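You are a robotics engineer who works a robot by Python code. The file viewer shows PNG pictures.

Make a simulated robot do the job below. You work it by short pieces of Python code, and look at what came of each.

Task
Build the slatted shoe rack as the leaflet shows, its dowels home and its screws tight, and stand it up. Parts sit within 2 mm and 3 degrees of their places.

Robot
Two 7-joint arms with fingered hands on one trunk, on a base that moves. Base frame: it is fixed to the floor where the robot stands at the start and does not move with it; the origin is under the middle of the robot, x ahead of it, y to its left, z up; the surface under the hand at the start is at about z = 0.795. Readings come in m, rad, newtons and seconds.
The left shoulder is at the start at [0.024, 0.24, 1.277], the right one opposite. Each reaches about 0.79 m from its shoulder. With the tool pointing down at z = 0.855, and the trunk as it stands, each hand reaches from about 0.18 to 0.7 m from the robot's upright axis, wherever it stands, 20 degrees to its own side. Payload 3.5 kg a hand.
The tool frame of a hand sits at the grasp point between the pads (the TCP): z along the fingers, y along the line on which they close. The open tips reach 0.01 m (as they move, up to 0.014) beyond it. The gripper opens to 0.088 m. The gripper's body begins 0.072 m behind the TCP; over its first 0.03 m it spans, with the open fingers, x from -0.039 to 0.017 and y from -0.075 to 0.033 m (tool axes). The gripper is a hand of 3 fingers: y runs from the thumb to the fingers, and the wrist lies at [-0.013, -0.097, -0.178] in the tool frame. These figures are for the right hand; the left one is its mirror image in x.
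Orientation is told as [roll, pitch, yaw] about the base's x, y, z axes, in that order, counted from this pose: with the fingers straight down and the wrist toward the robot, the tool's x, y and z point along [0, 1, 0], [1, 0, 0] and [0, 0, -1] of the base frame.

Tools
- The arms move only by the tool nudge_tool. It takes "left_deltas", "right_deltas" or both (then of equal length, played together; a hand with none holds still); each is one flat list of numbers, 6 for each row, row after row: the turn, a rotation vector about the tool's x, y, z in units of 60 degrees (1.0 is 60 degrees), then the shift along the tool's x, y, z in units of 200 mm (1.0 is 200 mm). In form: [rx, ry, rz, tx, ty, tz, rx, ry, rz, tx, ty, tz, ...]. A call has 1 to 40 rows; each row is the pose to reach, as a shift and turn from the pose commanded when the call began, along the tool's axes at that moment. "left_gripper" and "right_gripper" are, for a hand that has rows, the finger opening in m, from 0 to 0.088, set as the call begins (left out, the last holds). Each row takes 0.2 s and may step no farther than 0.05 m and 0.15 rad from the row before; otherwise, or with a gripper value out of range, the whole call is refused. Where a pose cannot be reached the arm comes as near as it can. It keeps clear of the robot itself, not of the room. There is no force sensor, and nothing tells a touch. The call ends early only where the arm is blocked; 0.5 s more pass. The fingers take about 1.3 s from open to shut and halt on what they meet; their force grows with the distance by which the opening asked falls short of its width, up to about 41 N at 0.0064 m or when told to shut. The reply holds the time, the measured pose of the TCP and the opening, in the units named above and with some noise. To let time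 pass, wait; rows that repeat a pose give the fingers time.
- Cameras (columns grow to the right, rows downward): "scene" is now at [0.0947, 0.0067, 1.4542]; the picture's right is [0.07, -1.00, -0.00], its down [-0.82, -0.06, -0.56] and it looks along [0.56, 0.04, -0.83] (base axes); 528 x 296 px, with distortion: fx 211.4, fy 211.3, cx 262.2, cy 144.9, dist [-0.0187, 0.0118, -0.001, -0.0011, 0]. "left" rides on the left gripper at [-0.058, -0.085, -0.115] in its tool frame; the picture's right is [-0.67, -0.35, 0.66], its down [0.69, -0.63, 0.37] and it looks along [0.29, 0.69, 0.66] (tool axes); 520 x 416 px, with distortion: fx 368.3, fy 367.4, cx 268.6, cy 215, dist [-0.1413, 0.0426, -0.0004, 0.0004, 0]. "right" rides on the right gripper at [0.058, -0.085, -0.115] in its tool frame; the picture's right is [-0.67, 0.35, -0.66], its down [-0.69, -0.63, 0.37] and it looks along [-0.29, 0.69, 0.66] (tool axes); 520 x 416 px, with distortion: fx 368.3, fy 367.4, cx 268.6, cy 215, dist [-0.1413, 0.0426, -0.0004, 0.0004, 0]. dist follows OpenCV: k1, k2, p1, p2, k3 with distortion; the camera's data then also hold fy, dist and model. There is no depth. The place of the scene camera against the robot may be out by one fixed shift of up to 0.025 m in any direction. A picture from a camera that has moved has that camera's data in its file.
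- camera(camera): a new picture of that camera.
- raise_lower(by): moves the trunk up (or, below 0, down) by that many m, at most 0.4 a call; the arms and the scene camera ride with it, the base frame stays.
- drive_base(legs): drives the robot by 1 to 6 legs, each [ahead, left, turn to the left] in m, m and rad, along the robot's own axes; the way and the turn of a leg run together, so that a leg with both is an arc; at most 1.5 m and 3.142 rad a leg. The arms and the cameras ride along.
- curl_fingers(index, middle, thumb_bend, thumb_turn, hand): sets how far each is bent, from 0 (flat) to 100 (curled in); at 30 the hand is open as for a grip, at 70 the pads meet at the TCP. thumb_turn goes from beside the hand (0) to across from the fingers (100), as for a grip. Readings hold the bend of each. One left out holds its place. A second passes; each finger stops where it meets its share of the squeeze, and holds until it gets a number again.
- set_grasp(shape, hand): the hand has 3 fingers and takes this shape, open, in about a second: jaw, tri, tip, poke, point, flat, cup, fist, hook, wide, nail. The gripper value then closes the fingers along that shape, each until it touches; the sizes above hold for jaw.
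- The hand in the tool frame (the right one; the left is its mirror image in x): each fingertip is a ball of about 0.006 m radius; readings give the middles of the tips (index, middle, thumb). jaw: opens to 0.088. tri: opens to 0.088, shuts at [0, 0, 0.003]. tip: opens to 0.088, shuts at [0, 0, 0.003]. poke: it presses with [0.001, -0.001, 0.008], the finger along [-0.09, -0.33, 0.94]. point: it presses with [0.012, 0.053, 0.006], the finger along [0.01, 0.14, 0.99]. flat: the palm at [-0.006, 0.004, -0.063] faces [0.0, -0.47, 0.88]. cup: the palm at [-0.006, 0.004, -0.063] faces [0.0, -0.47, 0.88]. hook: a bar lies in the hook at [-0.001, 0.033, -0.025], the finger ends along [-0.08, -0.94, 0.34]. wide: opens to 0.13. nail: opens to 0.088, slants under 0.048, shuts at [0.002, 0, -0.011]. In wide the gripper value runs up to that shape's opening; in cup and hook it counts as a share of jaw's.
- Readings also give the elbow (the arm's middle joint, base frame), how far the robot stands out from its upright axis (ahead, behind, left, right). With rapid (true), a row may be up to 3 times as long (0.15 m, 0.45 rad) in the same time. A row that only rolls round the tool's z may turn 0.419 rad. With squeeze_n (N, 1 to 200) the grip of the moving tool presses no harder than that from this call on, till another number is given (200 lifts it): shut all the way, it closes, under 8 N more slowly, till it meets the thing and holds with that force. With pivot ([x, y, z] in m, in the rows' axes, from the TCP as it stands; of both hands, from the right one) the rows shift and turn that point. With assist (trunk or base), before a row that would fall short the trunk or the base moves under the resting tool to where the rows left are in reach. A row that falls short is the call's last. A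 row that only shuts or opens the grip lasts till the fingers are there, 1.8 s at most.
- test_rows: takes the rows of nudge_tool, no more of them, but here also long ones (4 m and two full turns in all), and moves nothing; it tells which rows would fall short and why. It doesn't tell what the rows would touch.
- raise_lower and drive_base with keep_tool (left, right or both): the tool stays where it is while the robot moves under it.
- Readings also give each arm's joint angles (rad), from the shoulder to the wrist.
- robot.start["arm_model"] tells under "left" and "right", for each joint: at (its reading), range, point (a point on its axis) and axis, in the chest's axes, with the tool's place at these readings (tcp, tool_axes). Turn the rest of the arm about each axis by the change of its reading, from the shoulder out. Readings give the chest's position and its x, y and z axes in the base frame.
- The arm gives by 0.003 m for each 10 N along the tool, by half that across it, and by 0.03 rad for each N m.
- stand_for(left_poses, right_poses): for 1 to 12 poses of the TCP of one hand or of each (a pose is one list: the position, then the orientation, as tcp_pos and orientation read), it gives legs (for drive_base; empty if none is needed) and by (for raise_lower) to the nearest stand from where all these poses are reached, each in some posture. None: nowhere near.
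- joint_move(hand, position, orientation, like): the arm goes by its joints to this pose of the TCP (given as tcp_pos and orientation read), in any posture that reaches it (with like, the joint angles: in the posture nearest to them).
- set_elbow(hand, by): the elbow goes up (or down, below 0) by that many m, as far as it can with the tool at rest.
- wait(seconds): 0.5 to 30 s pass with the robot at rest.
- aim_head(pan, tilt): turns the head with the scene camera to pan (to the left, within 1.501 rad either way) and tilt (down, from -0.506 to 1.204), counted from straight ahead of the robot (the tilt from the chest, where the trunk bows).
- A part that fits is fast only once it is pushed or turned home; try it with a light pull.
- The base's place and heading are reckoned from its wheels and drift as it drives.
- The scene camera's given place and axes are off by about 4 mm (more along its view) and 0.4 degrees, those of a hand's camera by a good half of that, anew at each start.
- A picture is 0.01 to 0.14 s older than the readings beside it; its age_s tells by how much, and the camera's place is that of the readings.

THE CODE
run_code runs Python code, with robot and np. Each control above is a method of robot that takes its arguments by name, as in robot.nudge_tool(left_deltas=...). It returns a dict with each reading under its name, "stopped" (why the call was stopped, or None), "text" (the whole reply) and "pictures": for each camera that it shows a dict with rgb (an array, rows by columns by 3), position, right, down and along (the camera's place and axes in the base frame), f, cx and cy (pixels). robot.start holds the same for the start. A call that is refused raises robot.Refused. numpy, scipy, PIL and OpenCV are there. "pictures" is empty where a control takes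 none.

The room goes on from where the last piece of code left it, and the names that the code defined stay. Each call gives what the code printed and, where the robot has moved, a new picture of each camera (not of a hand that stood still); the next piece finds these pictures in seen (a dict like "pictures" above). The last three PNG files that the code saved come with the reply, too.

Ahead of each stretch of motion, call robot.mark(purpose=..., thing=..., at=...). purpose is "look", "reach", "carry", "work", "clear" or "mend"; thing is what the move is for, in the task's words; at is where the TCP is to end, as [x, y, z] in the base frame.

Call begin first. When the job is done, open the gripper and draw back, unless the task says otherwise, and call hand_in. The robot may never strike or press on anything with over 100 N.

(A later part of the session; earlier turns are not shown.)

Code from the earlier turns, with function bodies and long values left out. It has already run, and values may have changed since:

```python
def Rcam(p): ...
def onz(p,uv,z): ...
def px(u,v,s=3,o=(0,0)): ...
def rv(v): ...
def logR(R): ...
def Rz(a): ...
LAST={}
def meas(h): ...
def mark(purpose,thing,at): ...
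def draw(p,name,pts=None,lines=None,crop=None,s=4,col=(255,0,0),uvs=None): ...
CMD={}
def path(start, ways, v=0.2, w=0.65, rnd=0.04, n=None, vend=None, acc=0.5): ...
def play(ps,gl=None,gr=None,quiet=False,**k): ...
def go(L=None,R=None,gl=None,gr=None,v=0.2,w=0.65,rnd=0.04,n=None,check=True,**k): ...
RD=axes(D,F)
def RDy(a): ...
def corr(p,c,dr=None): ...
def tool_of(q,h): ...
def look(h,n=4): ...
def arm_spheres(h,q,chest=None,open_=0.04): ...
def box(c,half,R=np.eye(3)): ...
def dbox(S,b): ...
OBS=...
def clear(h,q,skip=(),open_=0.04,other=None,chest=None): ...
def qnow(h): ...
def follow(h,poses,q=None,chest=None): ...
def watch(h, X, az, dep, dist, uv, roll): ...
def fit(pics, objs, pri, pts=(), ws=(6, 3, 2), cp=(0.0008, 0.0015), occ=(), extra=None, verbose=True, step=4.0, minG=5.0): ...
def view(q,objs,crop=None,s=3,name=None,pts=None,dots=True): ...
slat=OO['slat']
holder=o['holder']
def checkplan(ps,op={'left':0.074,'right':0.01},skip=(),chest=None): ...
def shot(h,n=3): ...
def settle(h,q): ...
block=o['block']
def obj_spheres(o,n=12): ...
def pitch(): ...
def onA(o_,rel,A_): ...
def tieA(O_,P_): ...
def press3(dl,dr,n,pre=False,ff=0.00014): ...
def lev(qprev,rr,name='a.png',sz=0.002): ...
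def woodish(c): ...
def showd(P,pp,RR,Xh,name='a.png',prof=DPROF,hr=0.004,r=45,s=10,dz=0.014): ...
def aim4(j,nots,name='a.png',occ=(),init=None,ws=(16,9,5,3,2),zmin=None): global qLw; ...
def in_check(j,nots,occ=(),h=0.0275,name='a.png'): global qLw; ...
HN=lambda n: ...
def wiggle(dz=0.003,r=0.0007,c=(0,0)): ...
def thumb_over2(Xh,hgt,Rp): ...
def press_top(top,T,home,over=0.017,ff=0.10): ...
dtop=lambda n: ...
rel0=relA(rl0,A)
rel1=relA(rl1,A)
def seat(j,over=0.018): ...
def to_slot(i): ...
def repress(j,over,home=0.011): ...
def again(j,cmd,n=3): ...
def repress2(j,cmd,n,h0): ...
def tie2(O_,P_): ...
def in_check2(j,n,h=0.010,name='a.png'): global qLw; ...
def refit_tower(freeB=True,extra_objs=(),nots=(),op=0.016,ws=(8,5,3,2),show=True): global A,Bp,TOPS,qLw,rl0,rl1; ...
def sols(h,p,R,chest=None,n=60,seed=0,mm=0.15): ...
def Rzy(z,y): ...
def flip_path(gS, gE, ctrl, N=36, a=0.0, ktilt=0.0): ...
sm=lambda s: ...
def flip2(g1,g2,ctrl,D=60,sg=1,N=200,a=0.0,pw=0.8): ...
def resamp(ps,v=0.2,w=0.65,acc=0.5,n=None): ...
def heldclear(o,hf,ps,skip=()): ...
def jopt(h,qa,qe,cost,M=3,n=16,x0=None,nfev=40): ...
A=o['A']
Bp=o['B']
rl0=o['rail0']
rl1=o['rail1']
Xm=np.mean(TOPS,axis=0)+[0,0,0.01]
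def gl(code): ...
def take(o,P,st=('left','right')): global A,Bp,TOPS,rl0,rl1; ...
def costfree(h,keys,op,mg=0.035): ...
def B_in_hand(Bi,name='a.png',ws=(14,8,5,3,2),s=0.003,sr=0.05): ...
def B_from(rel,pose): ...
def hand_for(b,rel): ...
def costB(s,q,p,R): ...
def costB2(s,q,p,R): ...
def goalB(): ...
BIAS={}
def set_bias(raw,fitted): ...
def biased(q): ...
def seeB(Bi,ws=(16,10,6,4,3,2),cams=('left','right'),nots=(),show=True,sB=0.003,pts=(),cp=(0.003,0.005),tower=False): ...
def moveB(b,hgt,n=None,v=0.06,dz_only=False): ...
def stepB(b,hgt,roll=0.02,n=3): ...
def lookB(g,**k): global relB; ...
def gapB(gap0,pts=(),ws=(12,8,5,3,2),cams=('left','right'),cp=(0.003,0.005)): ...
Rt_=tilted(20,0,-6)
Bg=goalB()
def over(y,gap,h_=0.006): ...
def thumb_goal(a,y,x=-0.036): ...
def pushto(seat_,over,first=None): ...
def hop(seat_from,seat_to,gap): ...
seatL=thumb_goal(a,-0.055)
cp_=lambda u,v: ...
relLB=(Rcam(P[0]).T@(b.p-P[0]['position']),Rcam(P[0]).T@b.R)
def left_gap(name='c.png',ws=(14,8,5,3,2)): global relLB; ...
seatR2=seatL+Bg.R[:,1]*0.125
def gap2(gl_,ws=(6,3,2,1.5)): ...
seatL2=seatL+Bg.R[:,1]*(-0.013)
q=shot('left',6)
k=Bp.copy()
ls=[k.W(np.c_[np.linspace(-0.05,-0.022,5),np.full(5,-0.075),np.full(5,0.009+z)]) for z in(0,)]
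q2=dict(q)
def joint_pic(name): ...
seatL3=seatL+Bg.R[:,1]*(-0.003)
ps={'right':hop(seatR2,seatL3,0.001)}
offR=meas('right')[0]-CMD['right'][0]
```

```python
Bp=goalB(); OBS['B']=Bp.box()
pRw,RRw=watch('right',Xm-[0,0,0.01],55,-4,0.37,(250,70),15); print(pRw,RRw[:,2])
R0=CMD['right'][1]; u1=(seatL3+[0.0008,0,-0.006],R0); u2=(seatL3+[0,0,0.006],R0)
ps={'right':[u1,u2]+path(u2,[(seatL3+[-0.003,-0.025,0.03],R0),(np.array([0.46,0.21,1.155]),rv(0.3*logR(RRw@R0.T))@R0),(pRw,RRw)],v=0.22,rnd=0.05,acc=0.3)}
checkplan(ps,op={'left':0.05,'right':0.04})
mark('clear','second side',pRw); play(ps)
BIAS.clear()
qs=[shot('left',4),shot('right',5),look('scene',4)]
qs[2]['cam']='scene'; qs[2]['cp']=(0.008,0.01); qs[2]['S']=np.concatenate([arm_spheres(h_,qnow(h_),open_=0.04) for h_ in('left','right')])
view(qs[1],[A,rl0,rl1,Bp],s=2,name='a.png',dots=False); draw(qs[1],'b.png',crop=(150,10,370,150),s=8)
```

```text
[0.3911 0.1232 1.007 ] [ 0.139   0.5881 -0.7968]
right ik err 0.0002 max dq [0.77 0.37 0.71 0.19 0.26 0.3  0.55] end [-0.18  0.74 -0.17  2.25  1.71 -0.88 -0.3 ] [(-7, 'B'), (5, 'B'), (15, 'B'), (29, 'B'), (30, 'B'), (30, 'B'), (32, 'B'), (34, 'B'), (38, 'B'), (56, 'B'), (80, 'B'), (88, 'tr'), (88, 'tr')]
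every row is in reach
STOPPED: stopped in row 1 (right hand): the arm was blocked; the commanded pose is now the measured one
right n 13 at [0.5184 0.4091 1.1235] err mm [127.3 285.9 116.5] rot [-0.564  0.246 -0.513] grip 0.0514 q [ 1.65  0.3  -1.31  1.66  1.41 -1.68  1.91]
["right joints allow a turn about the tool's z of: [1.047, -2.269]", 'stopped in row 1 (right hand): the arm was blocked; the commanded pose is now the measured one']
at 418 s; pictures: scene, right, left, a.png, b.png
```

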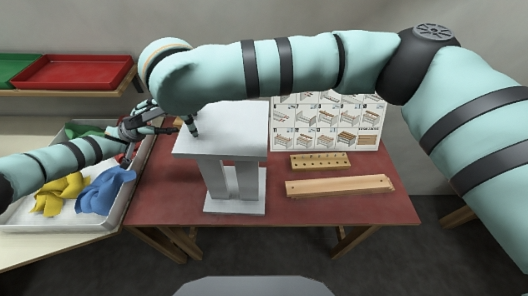

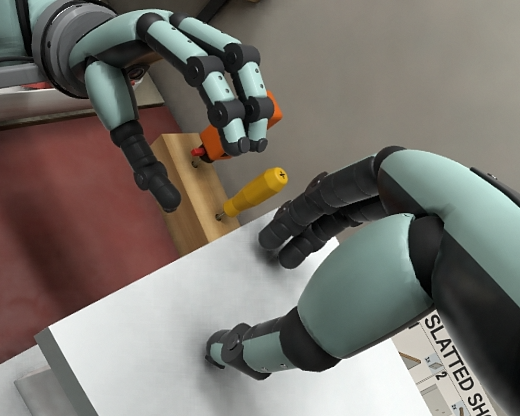

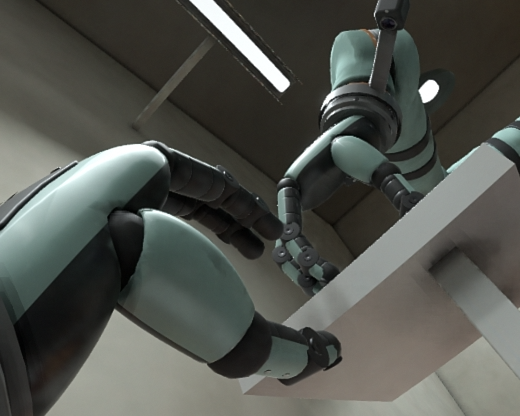

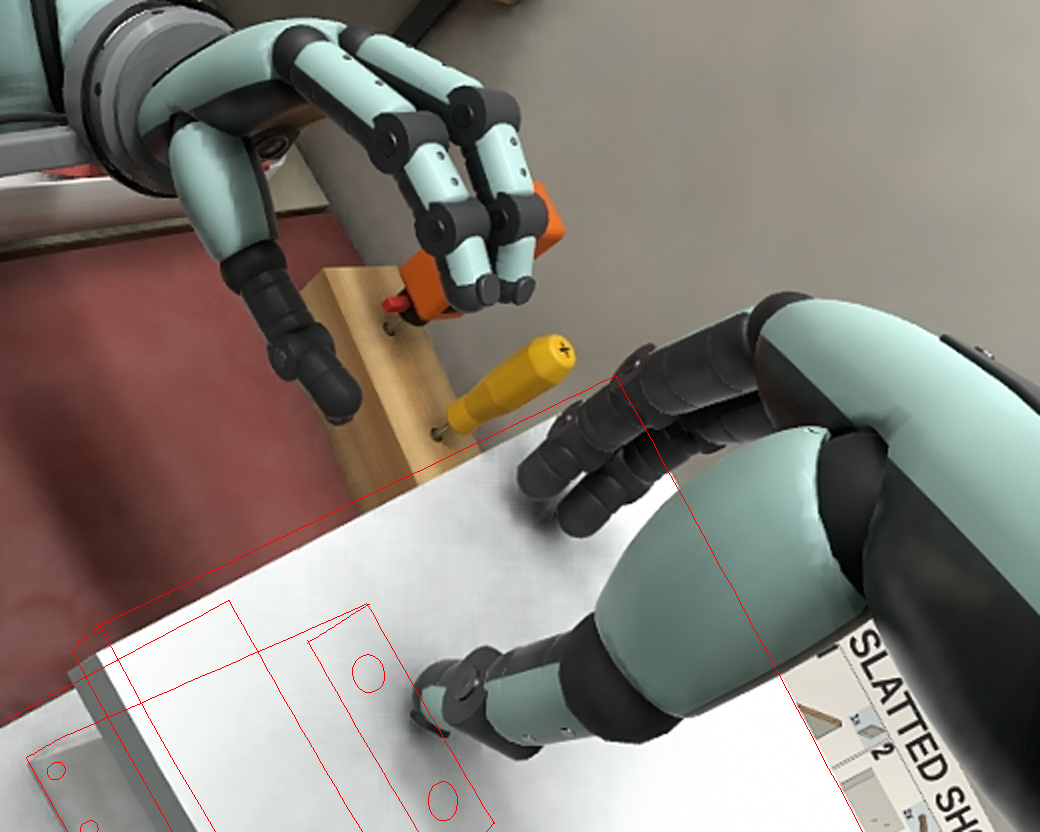

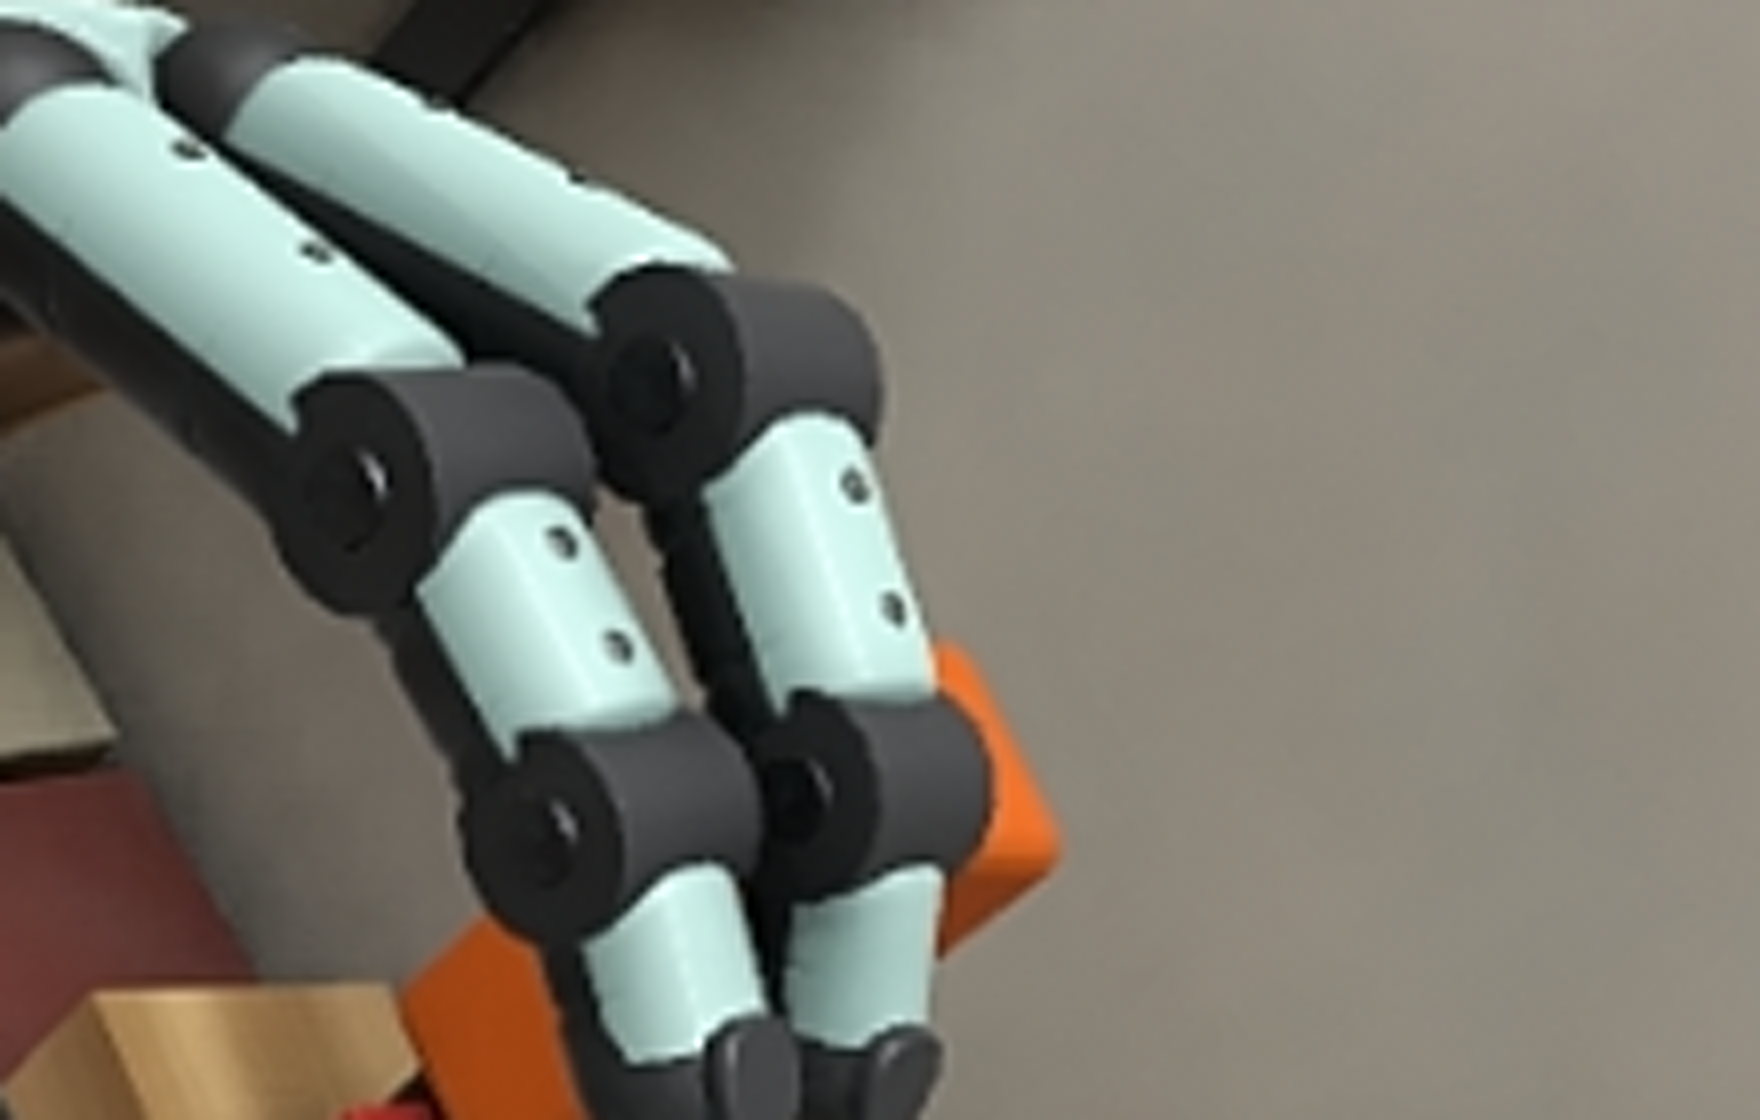

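```python
CMD['right']=(meas('right')[0],Rt_); print(LAST['right_fingertips'],pitch())
p0=CMD['right'][0]; mark('clear','second side',p0+[0,0,0.025])
go(R=[(p0+[-0.002,0,0.01],Rt_),(p0+[-0.004,-0.02,0.028],Rt_)],v=0.1,check=False)
def parts(A_):
    return {'A':A_,'rail0':onA(rl0,rel0,A_),'rail1':onA(rl1,rel1,A_),'B':onA(Bp,relBA,A_)}
relBA=(np.array([0,0,0.298]),np.diag([1,-1,-1.]))
rel0=(np.array([-0.036,0.046,0.149]),np.array([[0,0,-1.],[-1,0,0],[0,1,0]])); rel1=(np.array([-0.036,-0.046,0.149]),rel0[1])
def tie3(O_,P_):
    out=[]
    for n_,rel in(('rail0',rel0),('rail1',rel1),('B',relBA)):
        t=onA(O_[n_],rel,O_['A']); out+=[(O_[n_].p-t.p)/0.0002,logR(O_[n_].R@t.R.T)/0.001]
    return np.concatenate(out)
ALLH={(n_,'h%d'%i) for i in range(4) for n_ in('A','B','rail0','rail1')}
def fit_frame(A_,priA,cams=('left','right','scene'),ws=(14,8,5,3,2),pts=(),fixed=None,op=0.04,show=True,nots=(),cps=(0.002,0.004),occ=()):
    qs=[]
    for c in cams:
        if c=='scene':
            q=look('scene',4); q['cam']='scene'; q['cp']=(0.004,0.005); q['S']=np.concatenate([arm_spheres(h_,qnow(h_),open_=op) for h_ in('left','right')]); q=biased(q)
        else: q=shot(c,3); q['cp']=cps
        q['not']=ALLH|set(nots); qs.append(q)
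    pr=parts(A_); big=[0.02]*3+[0.1]*3+[0]*3
    o,P=fit(qs,list(pr.values())+list(fixed if fixed is not None else[holder,slat,block]),{'A':priA,'rail0':big,'rail1':big,'B':big},ws=ws,minG=3,extra=tie3,pts=pts,verbose=False,occ=occ)
    print(o['A'],'moved',((o['A'].p-A_.p)*1e3).round(1),(logR(o['A'].R@A_.R.T)*1e3).round(1),{q['cam']:((k['position']-q['position'])*1e3).round(1) for q,k in zip(qs,P)})
    if show:
        for q,n_ in zip(P,'abc'): view(q,o,s=3 if q['cam']=='scene' else 2,name=n_+'.png',dots=q['cam']!='scene')
    return o,P
q=look('scene',1); q['cam']='scene'; set_bias(q,corr(q,np.array([-11.2,0,4.4,1.2,13,0])*1e-3))
o,P=fit_frame(A,[0.006,0.006,0,0,0,0.04,0,0,0],ws=(20,14,8,5,3,2))
```

```text
[[0.005, 0.0271, 0.0027], [-0.0091, 0.0255, 0.0032], [0.001, -0.0321, 0.0041]] -0.033
right n 5 at [0.5124 0.3896 1.1496] err mm [-2.1  0.5 -1.9] rot [0.002 0.025 0.008] grip 0.0395 q [ 1.68  0.38 -1.29  1.75  1.46 -1.71  1.93]
["right joints allow a turn about the tool's z of: [1.047, -2.618]"]
A p [0.5225 0.3399 0.8033] z-axis [0. 0. 1.] x-axis [ 0.9987 -0.0516  0.    ] dim [170. 190.  18.] moved [0.6 0.6 0. ] [ 0.   0.  -3.1] {'left': array([ 2.3, -4. , -0.6]), 'right': array([ 1.9,  2. , -1.1]), 'scene': array([ 0.4, -0.7, -0.2])}
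at 420 s; pictures: scene, right, a.png, b.png, c.png
```

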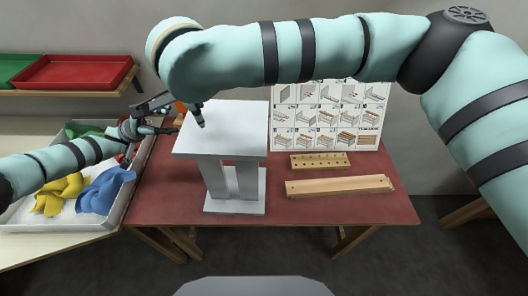

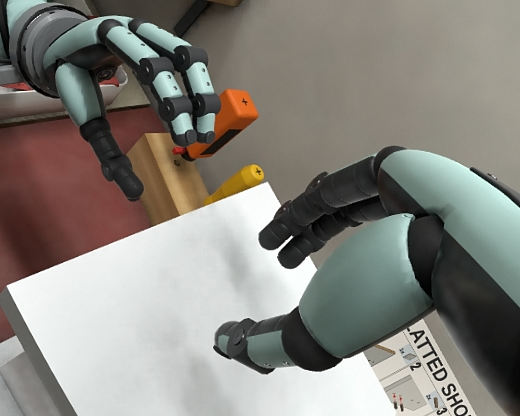

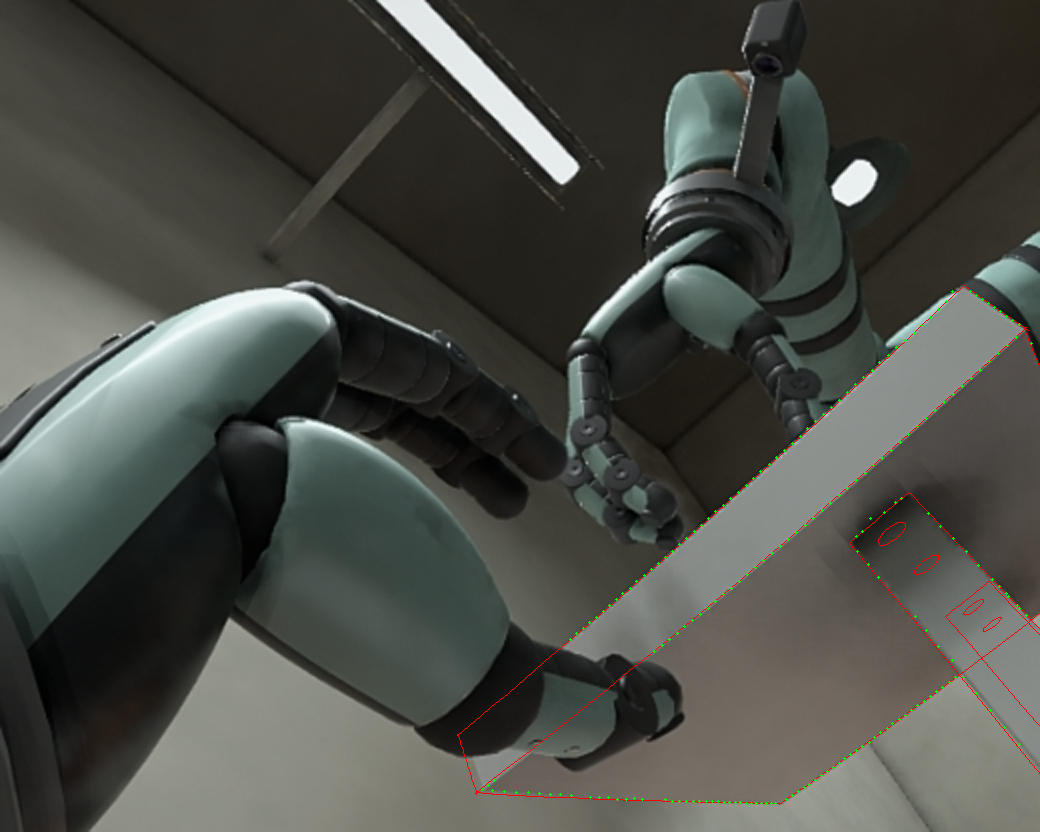

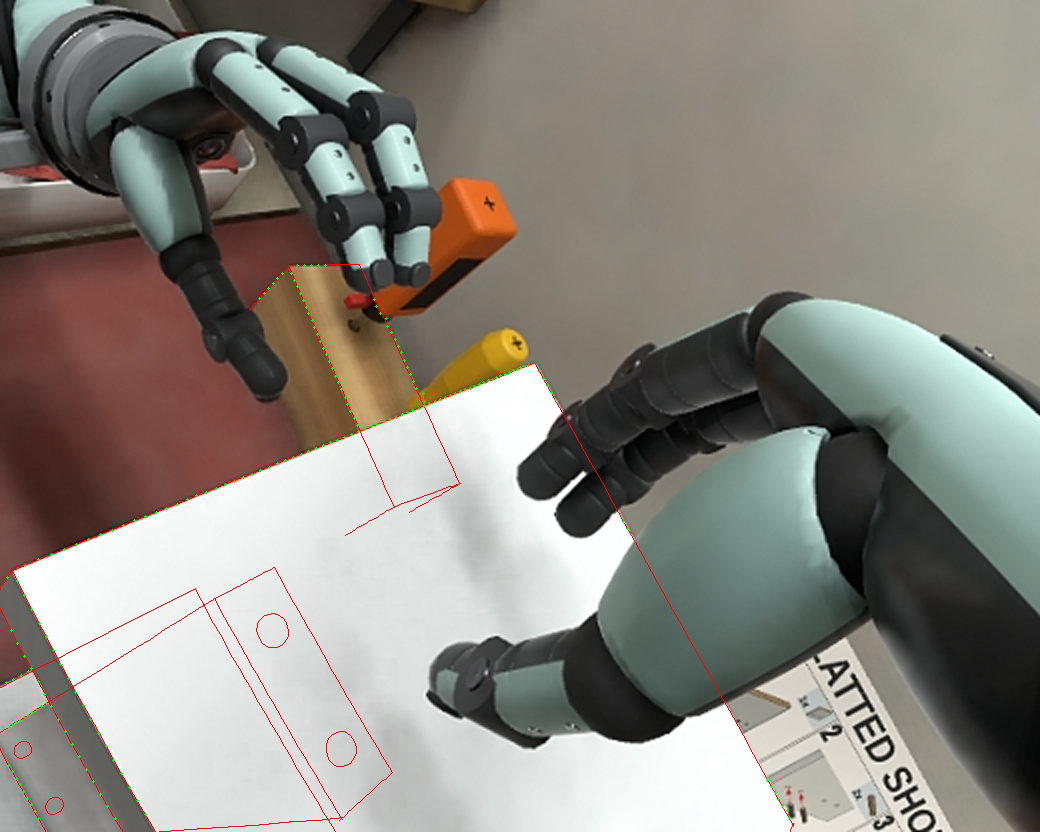

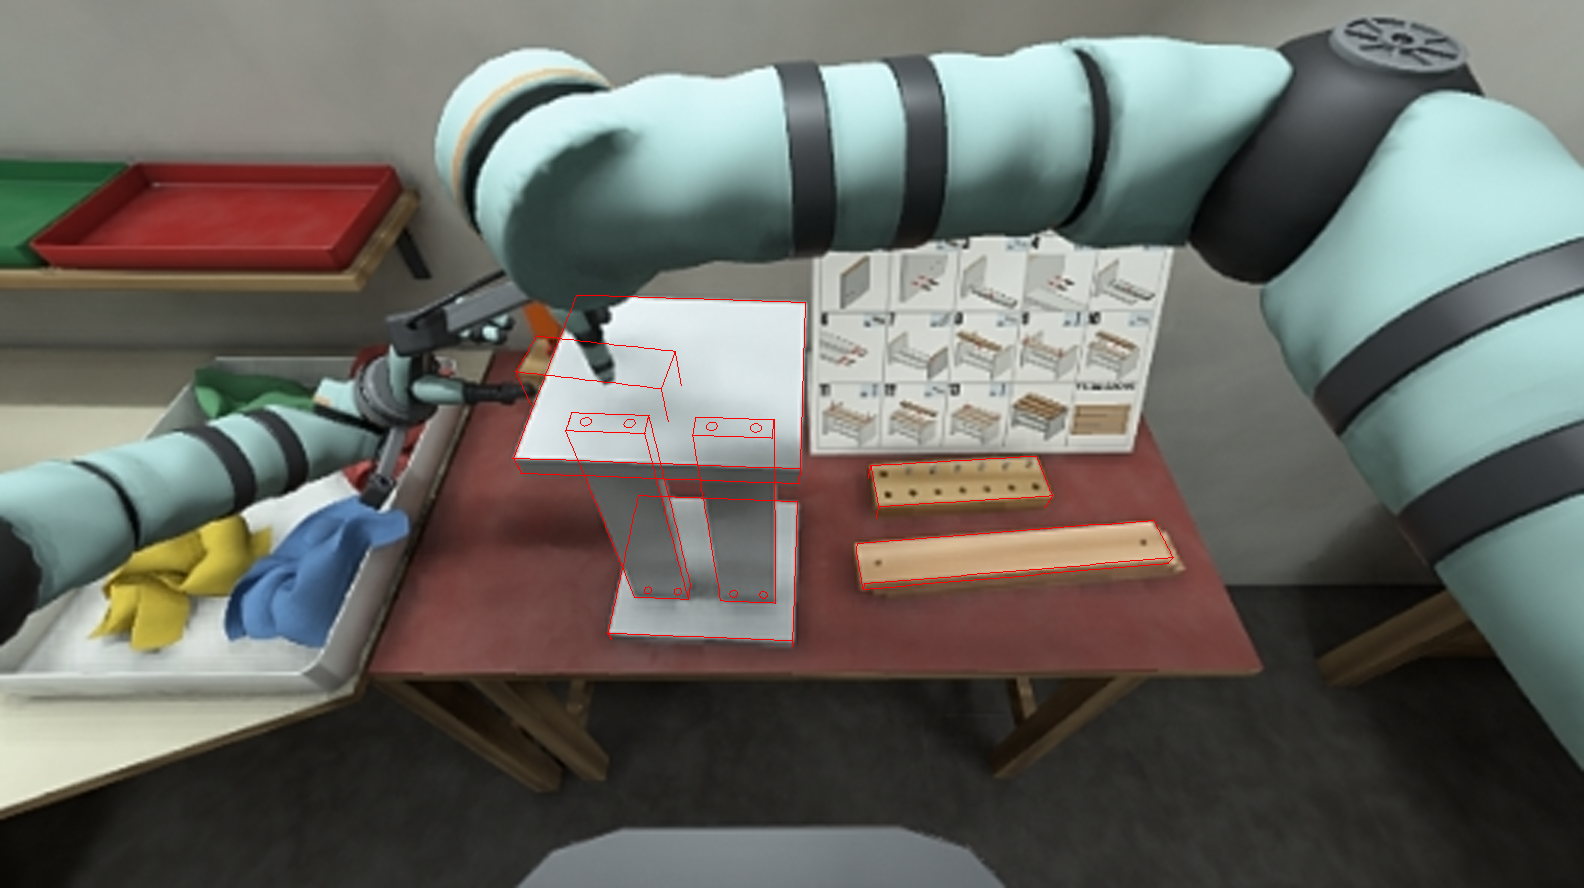

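```python
def take3(o,P,st=('left','right')):
    global A,Bp,rl0,rl1
    A=o['A']; pr=parts(A); Bp=pr['B']; rl0=pr['rail0']; rl1=pr['rail1']
    for k in(A,Bp,rl0,rl1): OBS[k.name]=k.box()
    for q_ in P:
        if q_['cam'] in st: settle(q_['cam'],q_)
CMD['right']=(CMD['right'][0],meas('right')[1]); take3(o,P); qS=P[2]
for nm,uv,z in(('rim near',(322,655),0.87),('rim far',(468,385),0.87),('cloth tip',(411,522),0.875),('cloth tip low',(411,522),0.85),('tray foot near',(358,680),0.795),('tray foot mid',(412,530),0.795),('table left',(375,673),0.7945),('table left far',(493,353),0.7945),('slat L near',(862,588),0.8368),('slat L far',(856,544),0.8368),('low slat',(872,598),0.808)):
    print(nm,onz(qS,px(*uv,3),z)[0].round(3))
draw(qS,'a.png',crop=(90,110,200,240),s=8); draw(qS,'b.png',crop=(270,140,410,215),s=12)
```

```text
left true-cmd mm [ 3.6 -2.6 -0.7] mrad [-5.7 -2.4 -0.3]
right true-cmd mm [-0.7  0.1 -3. ] mrad [ 3.4 -0.3 -6.3]
rim near [0.401 0.679 0.87 ]
rim far [0.739 0.649 0.87 ]
cloth tip [0.538 0.646 0.875]
cloth tip low [0.554 0.662 0.85 ]
tray foot near [0.403 0.686 0.795]
tray foot mid [0.576 0.694 0.795]
table left [0.41  0.672 0.794]
table left far [0.876 0.682 0.794]
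slat L near [0.479 0.177 0.837]
slat L far [0.53  0.179 0.837]
low slat [0.481 0.163 0.808]
at 420 s; pictures: a.png, b.png
```

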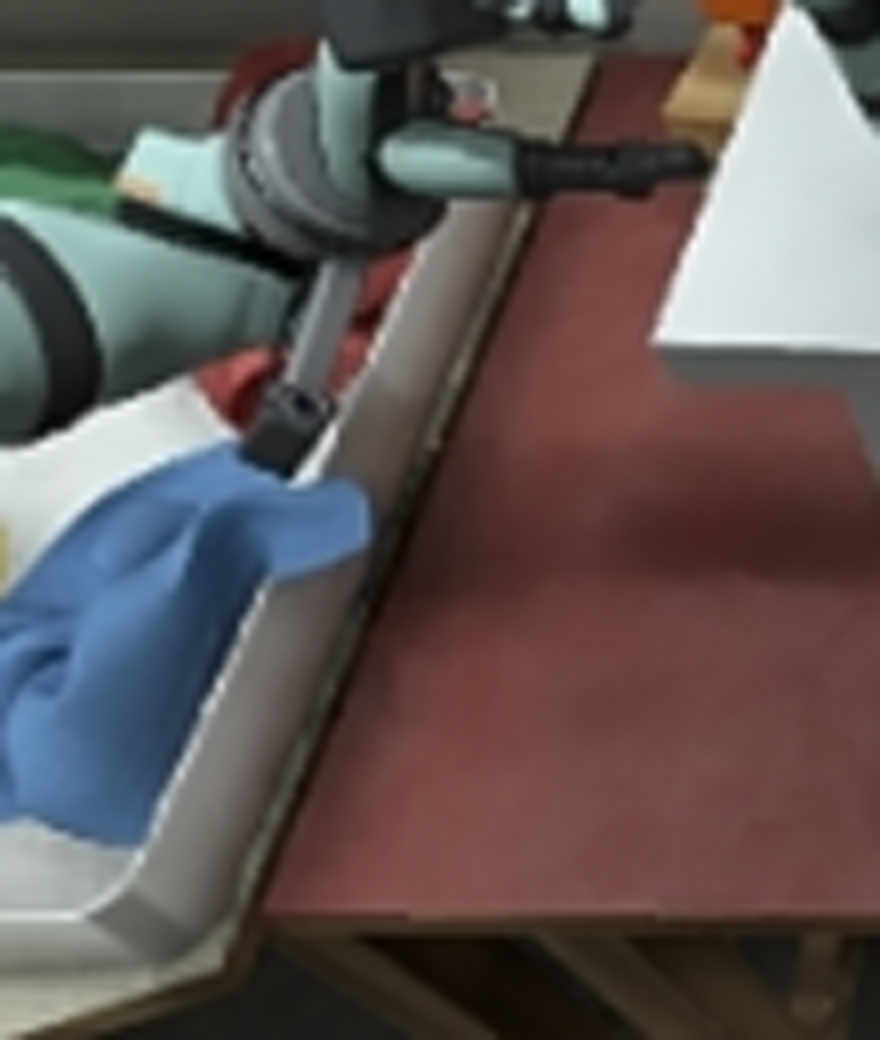

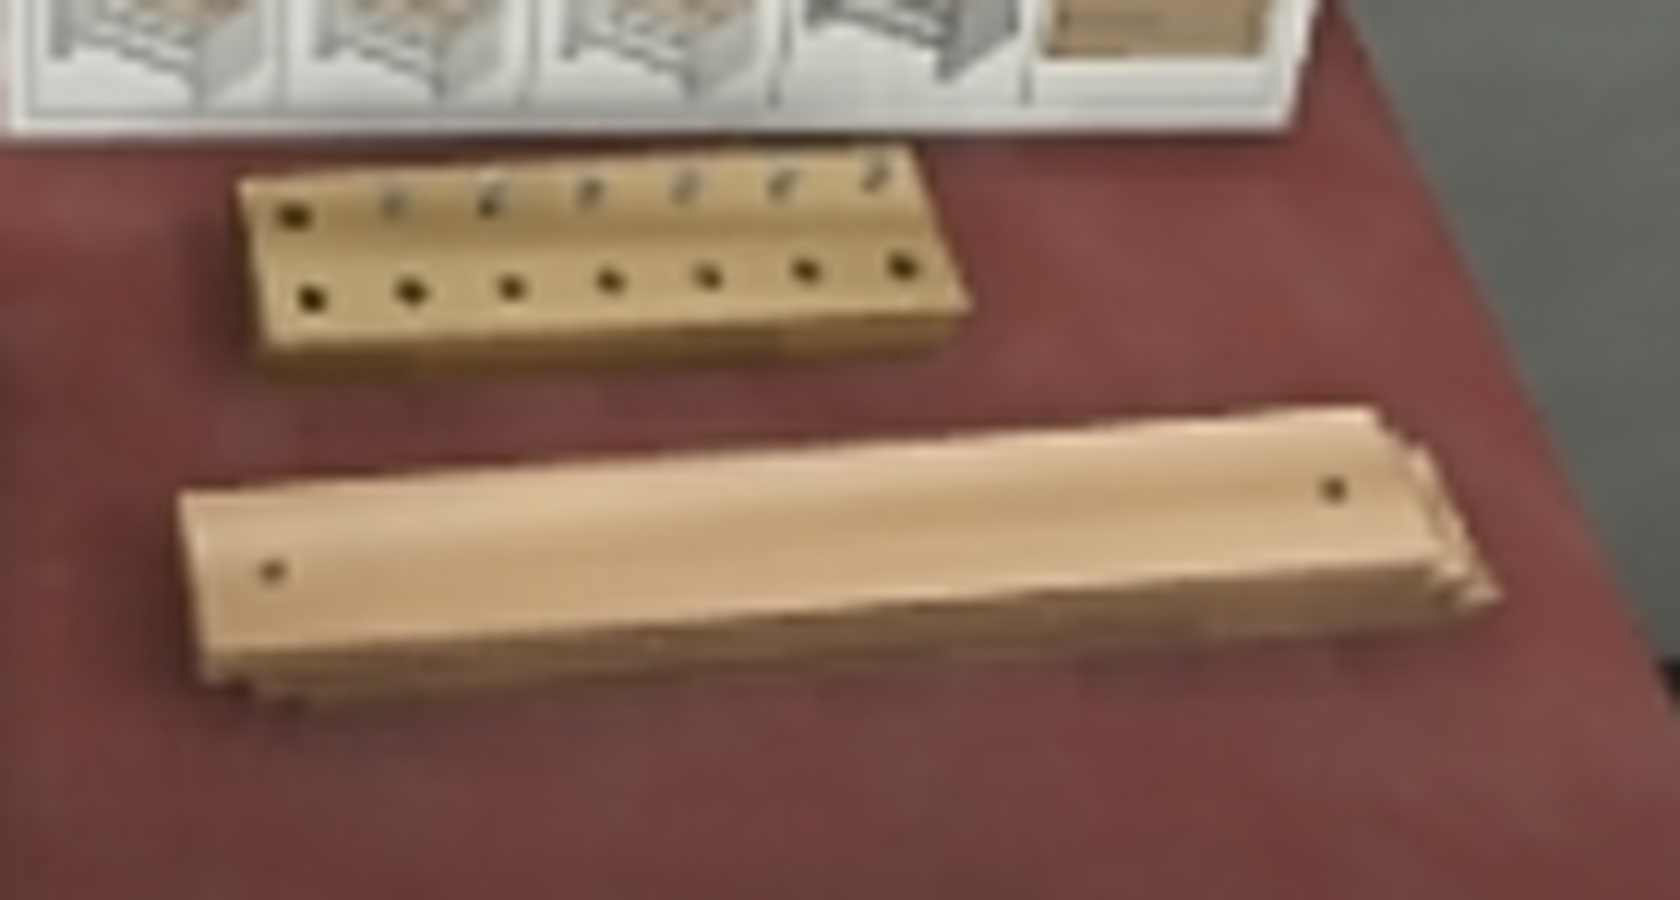

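```python
OBS['cloth']=box([0.535,0.675,0.865],[0.03,0.03,0.02]); OBS['tray']=box([0.60,0.87,0.83],[0.22,0.19,0.045])
PIN=np.array([0.010,0.045,0.298]); RPIN=Rzy([0,-1,0],[0,0,1]); COR=np.array([-0.085,-0.095,-0.009]); COM=np.array([-0.012,0,0.149])
def poseA(R,local,world): k=A.copy(); k.R=R; k.p=np.array(world)-R@local; return k
def hand_of(A_,give=np.eye(3)): return A_.W(PIN),A_.R@give@RPIN
def frame_pts(A_): return np.concatenate([obj_spheres(o_,n=7) for o_ in parts(A_).values()])
def frame_clear(A_,keys=('tray','cloth','block','E','Y','slats','holder','leaflet','trunk')):
    S=frame_pts(A_); d={k:dbox(S,OBS[k]).min() for k in keys}; k=min(d,key=d.get); return int(d[k]*1e3),k
def low(A_): return min(A_.W([x,y,z])[2] for x in(-.085,.085) for y in(-.095,.095) for z in(-.009,.307))-0.7945
tilt=rv([0.24,0,0])@rv([0,-0.13,0]); yaw0=np.arctan2(A.R[1,0],A.R[0,0]); print((tilt@(COM-PIN)))
H0=hand_of(A); ZH=H0[0][2]+0.06
def hang(p,yaw): return poseA(Rz(yaw)@tilt,PIN,p)
gv=rv([-0.12,0,0])
Ae=poseA(Rz(np.pi/2)@tilt,COR,[0.63,0.465,0.7945]); print(hand_of(Ae)[0],low(hang([0,0,ZH],0)))
A1=hang(H0[0]+[0,-0.02,0.06],yaw0); A2=hang(hand_of(Ae)[0]*[1,1,0]+[0,0,ZH],np.pi/2)
seq=[H0]+path(H0,[hand_of(A1,gv)],n=6); As=[A]*7
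for s in np.linspace(0,1,15)[1:]:
    k=hang(hand_of(A1)[0]*(1-s)+hand_of(A2)[0]*s,yaw0+(np.pi/2-yaw0)*s); seq.append(hand_of(k,gv)); As.append(k)
def tipA(th,ph,push,C=np.array([0.63,0.465,0.7945]),yaw=np.pi/2): return poseA(Rz(yaw)@rv([0,-th,0])@rv([ph,0,0]),COR,C+[0,push,0])
for th in np.radians(np.linspace(8,90,16)):
    ph=0.24*np.clip(1-(th-0.14)/0.3,0,1); k=tipA(th,ph,0.065*np.clip((np.degrees(th)-60)/26,0,1)); seq.append(hand_of(k,rv([-ph/2,0,0]))); As.append(k)
q0=follow('left',path(CMD['left'],[H0]))[0][-1]; Q,E=follow('left',seq,q0)
for (p_,R_),k,q_,e_ in zip(seq,As,Q,E): print(p_.round(3),q_.round(2),round(e_,3),round(low(k),3),frame_clear(k),clear('left',q_,skip=('A','B','rail0','rail1'),open_=0.012))
```

```text
[-0.0025 -0.0079 -0.157 ]
[0.5693 0.5194 1.1354] 0.025902655564281618
[0.535 0.384 1.101] [ 0.88  0.78 -1.3   1.15 -0.05  1.82  0.29] 0.0 -0.0 (48, 'slats') (0.074, 'trunk')
[0.535 0.383 1.105] [ 0.89  0.79 -1.3   1.16 -0.05  1.81  0.3 ] 0.0 -0.0 (48, 'slats') (0.074, 'trunk')
[0.535 0.38  1.115] [ 0.91  0.81 -1.3   1.2  -0.04  1.77  0.31] 0.0 -0.0 (48, 'slats') (0.075, 'trunk')
[0.535 0.374 1.131] [ 0.95  0.85 -1.3   1.25 -0.03  1.72  0.33] 0.0 -0.0 (48, 'slats') (0.076, 'trunk')
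[0.535 0.369 1.148] [ 0.99  0.88 -1.3   1.3  -0.02  1.66  0.35] 0.0 -0.0 (48, 'slats') (0.077, 'trunk')
[0.535 0.365 1.158] [ 1.01  0.89 -1.3   1.33 -0.01  1.63  0.36] 0.0 -0.0 (48, 'slats') (0.077, 'trunk')
[0.535 0.364 1.161] [ 1.02  0.9  -1.3   1.34 -0.01  1.62  0.36] 0.0 -0.0 (48, 'slats') (0.077, 'trunk')
[0.537 0.375 1.161] [ 0.97  0.97 -1.27  1.43  0.09  1.5   0.32] 0.0 0.026 (85, 'block') (0.081, 'trunk')
[0.54  0.386 1.161] [ 0.92  1.03 -1.24  1.52  0.18  1.38  0.27] 0.0 0.026 (82, 'block') (0.085, 'trunk')
[0.542 0.398 1.161] [ 0.86  1.08 -1.2   1.61  0.29  1.28  0.2 ] 0.0 0.026 (74, 'block') (0.088, 'trunk')
[0.545 0.409 1.161] [ 0.79  1.13 -1.15  1.69  0.39  1.18  0.12] 0.0 0.026 (61, 'block') (0.09, 'trunk')
[0.547 0.42  1.161] [ 0.72  1.16 -1.1   1.76  0.51  1.1   0.01] 0.0 0.026 (57, 'block') (0.092, 'trunk')
[0.55  0.431 1.161] [ 0.65  1.18 -1.03  1.82  0.63  1.02 -0.11] 0.0 0.026 (51, 'cloth') (0.094, 'trunk')
[0.552 0.442 1.161] [ 0.57  1.19 -0.97  1.89  0.75  0.96 -0.24] 0.0 0.026 (39, 'cloth') (0.095, 'trunk')
[0.554 0.453 1.161] [ 0.49  1.19 -0.89  1.94  0.88  0.91 -0.4 ] 0.0 0.026 (29, 'cloth') (0.096, 'trunk')
[0.557 0.464 1.161] [ 0.41  1.17 -0.81  1.99  1.01  0.87 -0.57] 0.0 0.026 (21, 'cloth') (0.096, 'trunk')
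[0.559 0.475 1.161] [ 0.34  1.14 -0.74  2.03  1.14  0.85 -0.76] 0.0 0.026 (15, 'cloth') (0.096, 'trunk')
[0.562 0.486 1.161] [ 0.28  1.09 -0.67  2.06  1.26  0.84 -0.95] 0.0 0.026 (13, 'cloth') (0.095, 'trunk')
[0.564 0.497 1.161] [ 0.23  1.04 -0.62  2.09  1.36  0.85 -1.15] 0.0 0.026 (14, 'cloth') (0.094, 'trunk')
[0.567 0.508 1.161] [ 0.2   0.98 -0.58  2.11  1.44  0.89 -1.34] 0.0 0.026 (11, 'cloth') (0.092, 'trunk')
[0.569 0.519 1.161] [ 0.18  0.91 -0.54  2.12  1.49  0.94 -1.51] 0.0 0.026 (7, 'cloth') (0.089, 'trunk')
[0.567 0.513 1.136] [ 0.16  0.85 -0.58  2.07  1.39  0.97 -1.51] 0.0 0.0 (10, 'cloth') (0.087, 'trunk')
[0.542 0.482 1.133] [ 0.13  0.8  -0.63  2.12  1.3   0.96 -1.62] 0.0 0.0 (14, 'cloth') (0.085, 'trunk')
[0.517 0.452 1.126] [ 0.09  0.76 -0.69  2.15  1.19  0.94 -1.7 ] 0.0 0.0 (18, 'cloth') (0.083, 'trunk')
[0.493 0.424 1.115] [ 0.07  0.73 -0.75  2.16  1.07  0.93 -1.76] 0.0 0.0 (23, 'cloth') (0.081, 'trunk')
[0.49  0.395 1.108] [ 0.08  0.67 -0.79  2.15  1.09  0.85 -1.87] 0.0 0.0 (31, 'cloth') (0.078, 'trunk')
[0.49  0.365 1.1  ] [ 0.1   0.6  -0.82  2.12  1.12  0.78 -1.99] 0.0 0.0 (41, 'cloth') (0.074, 'trunk')
[0.49  0.336 1.089] [ 0.11  0.52 -0.85  2.09  1.15  0.7  -2.11] 0.0 0.0 (54, 'cloth') (0.07, 'trunk')
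[0.49  0.309 1.075] [ 0.12  0.45 -0.87  2.04  1.18  0.64 -2.22] 0.0 0.0 (69, 'cloth') (0.061, 'trunk')
[0.49  0.283 1.059] [ 0.12  0.38 -0.89  1.98  1.2   0.58 -2.33] 0.0 0.0 (84, 'cloth') (0.05, 'trunk')
[0.49  0.258 1.041] [ 0.12  0.31 -0.91  1.91  1.22  0.53 -2.43] 0.0 0.0 (100, 'cloth') (0.037, 'trunk')
[0.49  0.243 1.02 ] [ 0.12  0.27 -0.92  1.84  1.23  0.5  -2.5 ] 0.0 0.0 (94, 'slats') (0.03, 'trunk')
[0.49  0.236 0.997] [ 0.12  0.25 -0.92  1.79  1.23  0.46 -2.56] 0.0 0.0 (68, 'slats') (0.027, 'trunk')
[0.49  0.231 0.972] [ 0.12  0.24 -0.93  1.72  1.22  0.44 -2.61] 0.0 0.0 (42, 'slats') (0.025, 'trunk')
[0.49  0.229 0.946] [ 0.12  0.23 -0.93  1.66  1.21  0.42 -2.65] 0.0 0.0 (20, 'slats') (0.024, 'trunk')
[0.49  0.23  0.918] [ 0.12  0.22 -0.94  1.59  1.18  0.41 -2.68] 0.0 0.0 (19, 'slats') (0.024, 'trunk')
[0.49  0.223 0.89 ] [ 0.13  0.18 -0.95  1.48  1.15  0.42 -2.72] 0.0 0.0 (21, 'slats') (0.02, 'trunk')
at 420 s; pictures: none, as the robot has not moved
```

```python
Rsl=Rz(np.arctan2(slat.R[1,0],slat.R[0,0]))@RD; pw=slat.p+[0,0,0.10]; R0=CMD['right'][1]
psR=path(CMD['right'],[(np.array([0.50,0.20,1.16]),RDy(15)),(pw+[0,0.02,0.08],Rsl),(pw,Rsl)],v=0.24,rnd=0.07); N=len(psR)
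H0=hand_of(A); psL=[CMD['left']]*(N-7)+path(CMD['left'],[H0],n=7)
ps={'left':psL,'right':psR}; checkplan(ps,op={'left':0.05,'right':0.07})
mark('reach','rack',H0[0]); play(ps,gr=0.07)
o,P=fit_frame(A,[0.003,0.003,0,0,0,0.02,0,0,0],cams=('left','scene'),ws=(16,10,6,3,2)); take3(o,P); a=tool_of(P[0],'left'); print('tcp in A',A.R.T@(a[0]-A.p))
```

```text
left ik err 0.0001 max dq [0.01 0.02 0.01 0.04 0.04 0.08 0.01] end [ 0.88  0.78 -1.3   1.15 -0.05  1.82  0.29] [(31, 'B'), (31, 'B'), (31, 'B'), (31, 'B'), (31, 'B'), (31, 'B'), (28, 'B'), (21, 'B'), (15, 'B'), (15, 'B'), (14, 'B'), (10, 'B'), (6, 'B')]
right ik err 0.0001 max dq [0.12 0.15 0.02 0.12 0.13 0.12 0.06] end [ 0.82  1.24 -1.27  2.02  0.79 -1.04  1.56] [(27, 'B'), (29, 'B'), (33, 'B'), (36, 'B'), (34, 'B'), (54, 'B'), (85, 'tr'), (89, 'tr'), (93, 'tr'), (95, 'tr'), (96, 'tr'), (93, 'sl'), (84, 'sl')]
every row is in reach
left n 13 at [0.5299 0.3872 1.1028] err mm [-4.9  2.9  1.5] rot [-0.004 -0.004 -0.002] grip 0.0489 q [ 0.87  0.8  -1.27  1.18 -0.07  1.82  0.3 ]
right n 13 at [0.5164 0.0055 0.9303] err mm [-4.1 -0.8  0.4] rot [-0.001  0.006  0.001] grip 0.0712 q [ 0.83  1.26 -1.28  2.05  0.8  -1.05  1.58]
["left joints allow a turn about the tool's z of: [4.712, -2.618]", "right joints allow a turn about the tool's z of: [1.047, -0.524]"]
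A p [0.5204 0.3381 0.8033] z-axis [0. 0. 1.] x-axis [ 0.9988 -0.0485  0.    ] dim [170. 190.  18.] moved [-2.1 -1.8  0. ] [0.  0.  3.1] {'left': array([ 1.3, -2.5, -1.2]), 'scene': array([-1.8, -2.9, -1.1])}
left true-cmd mm [-5.3  0.3  1. ] mrad [-7.3 -6.3 -3.2]
tcp in A [0.0068 0.047  0.299 ]
at 423 s; pictures: scene, right, left, a.png, b.png
```

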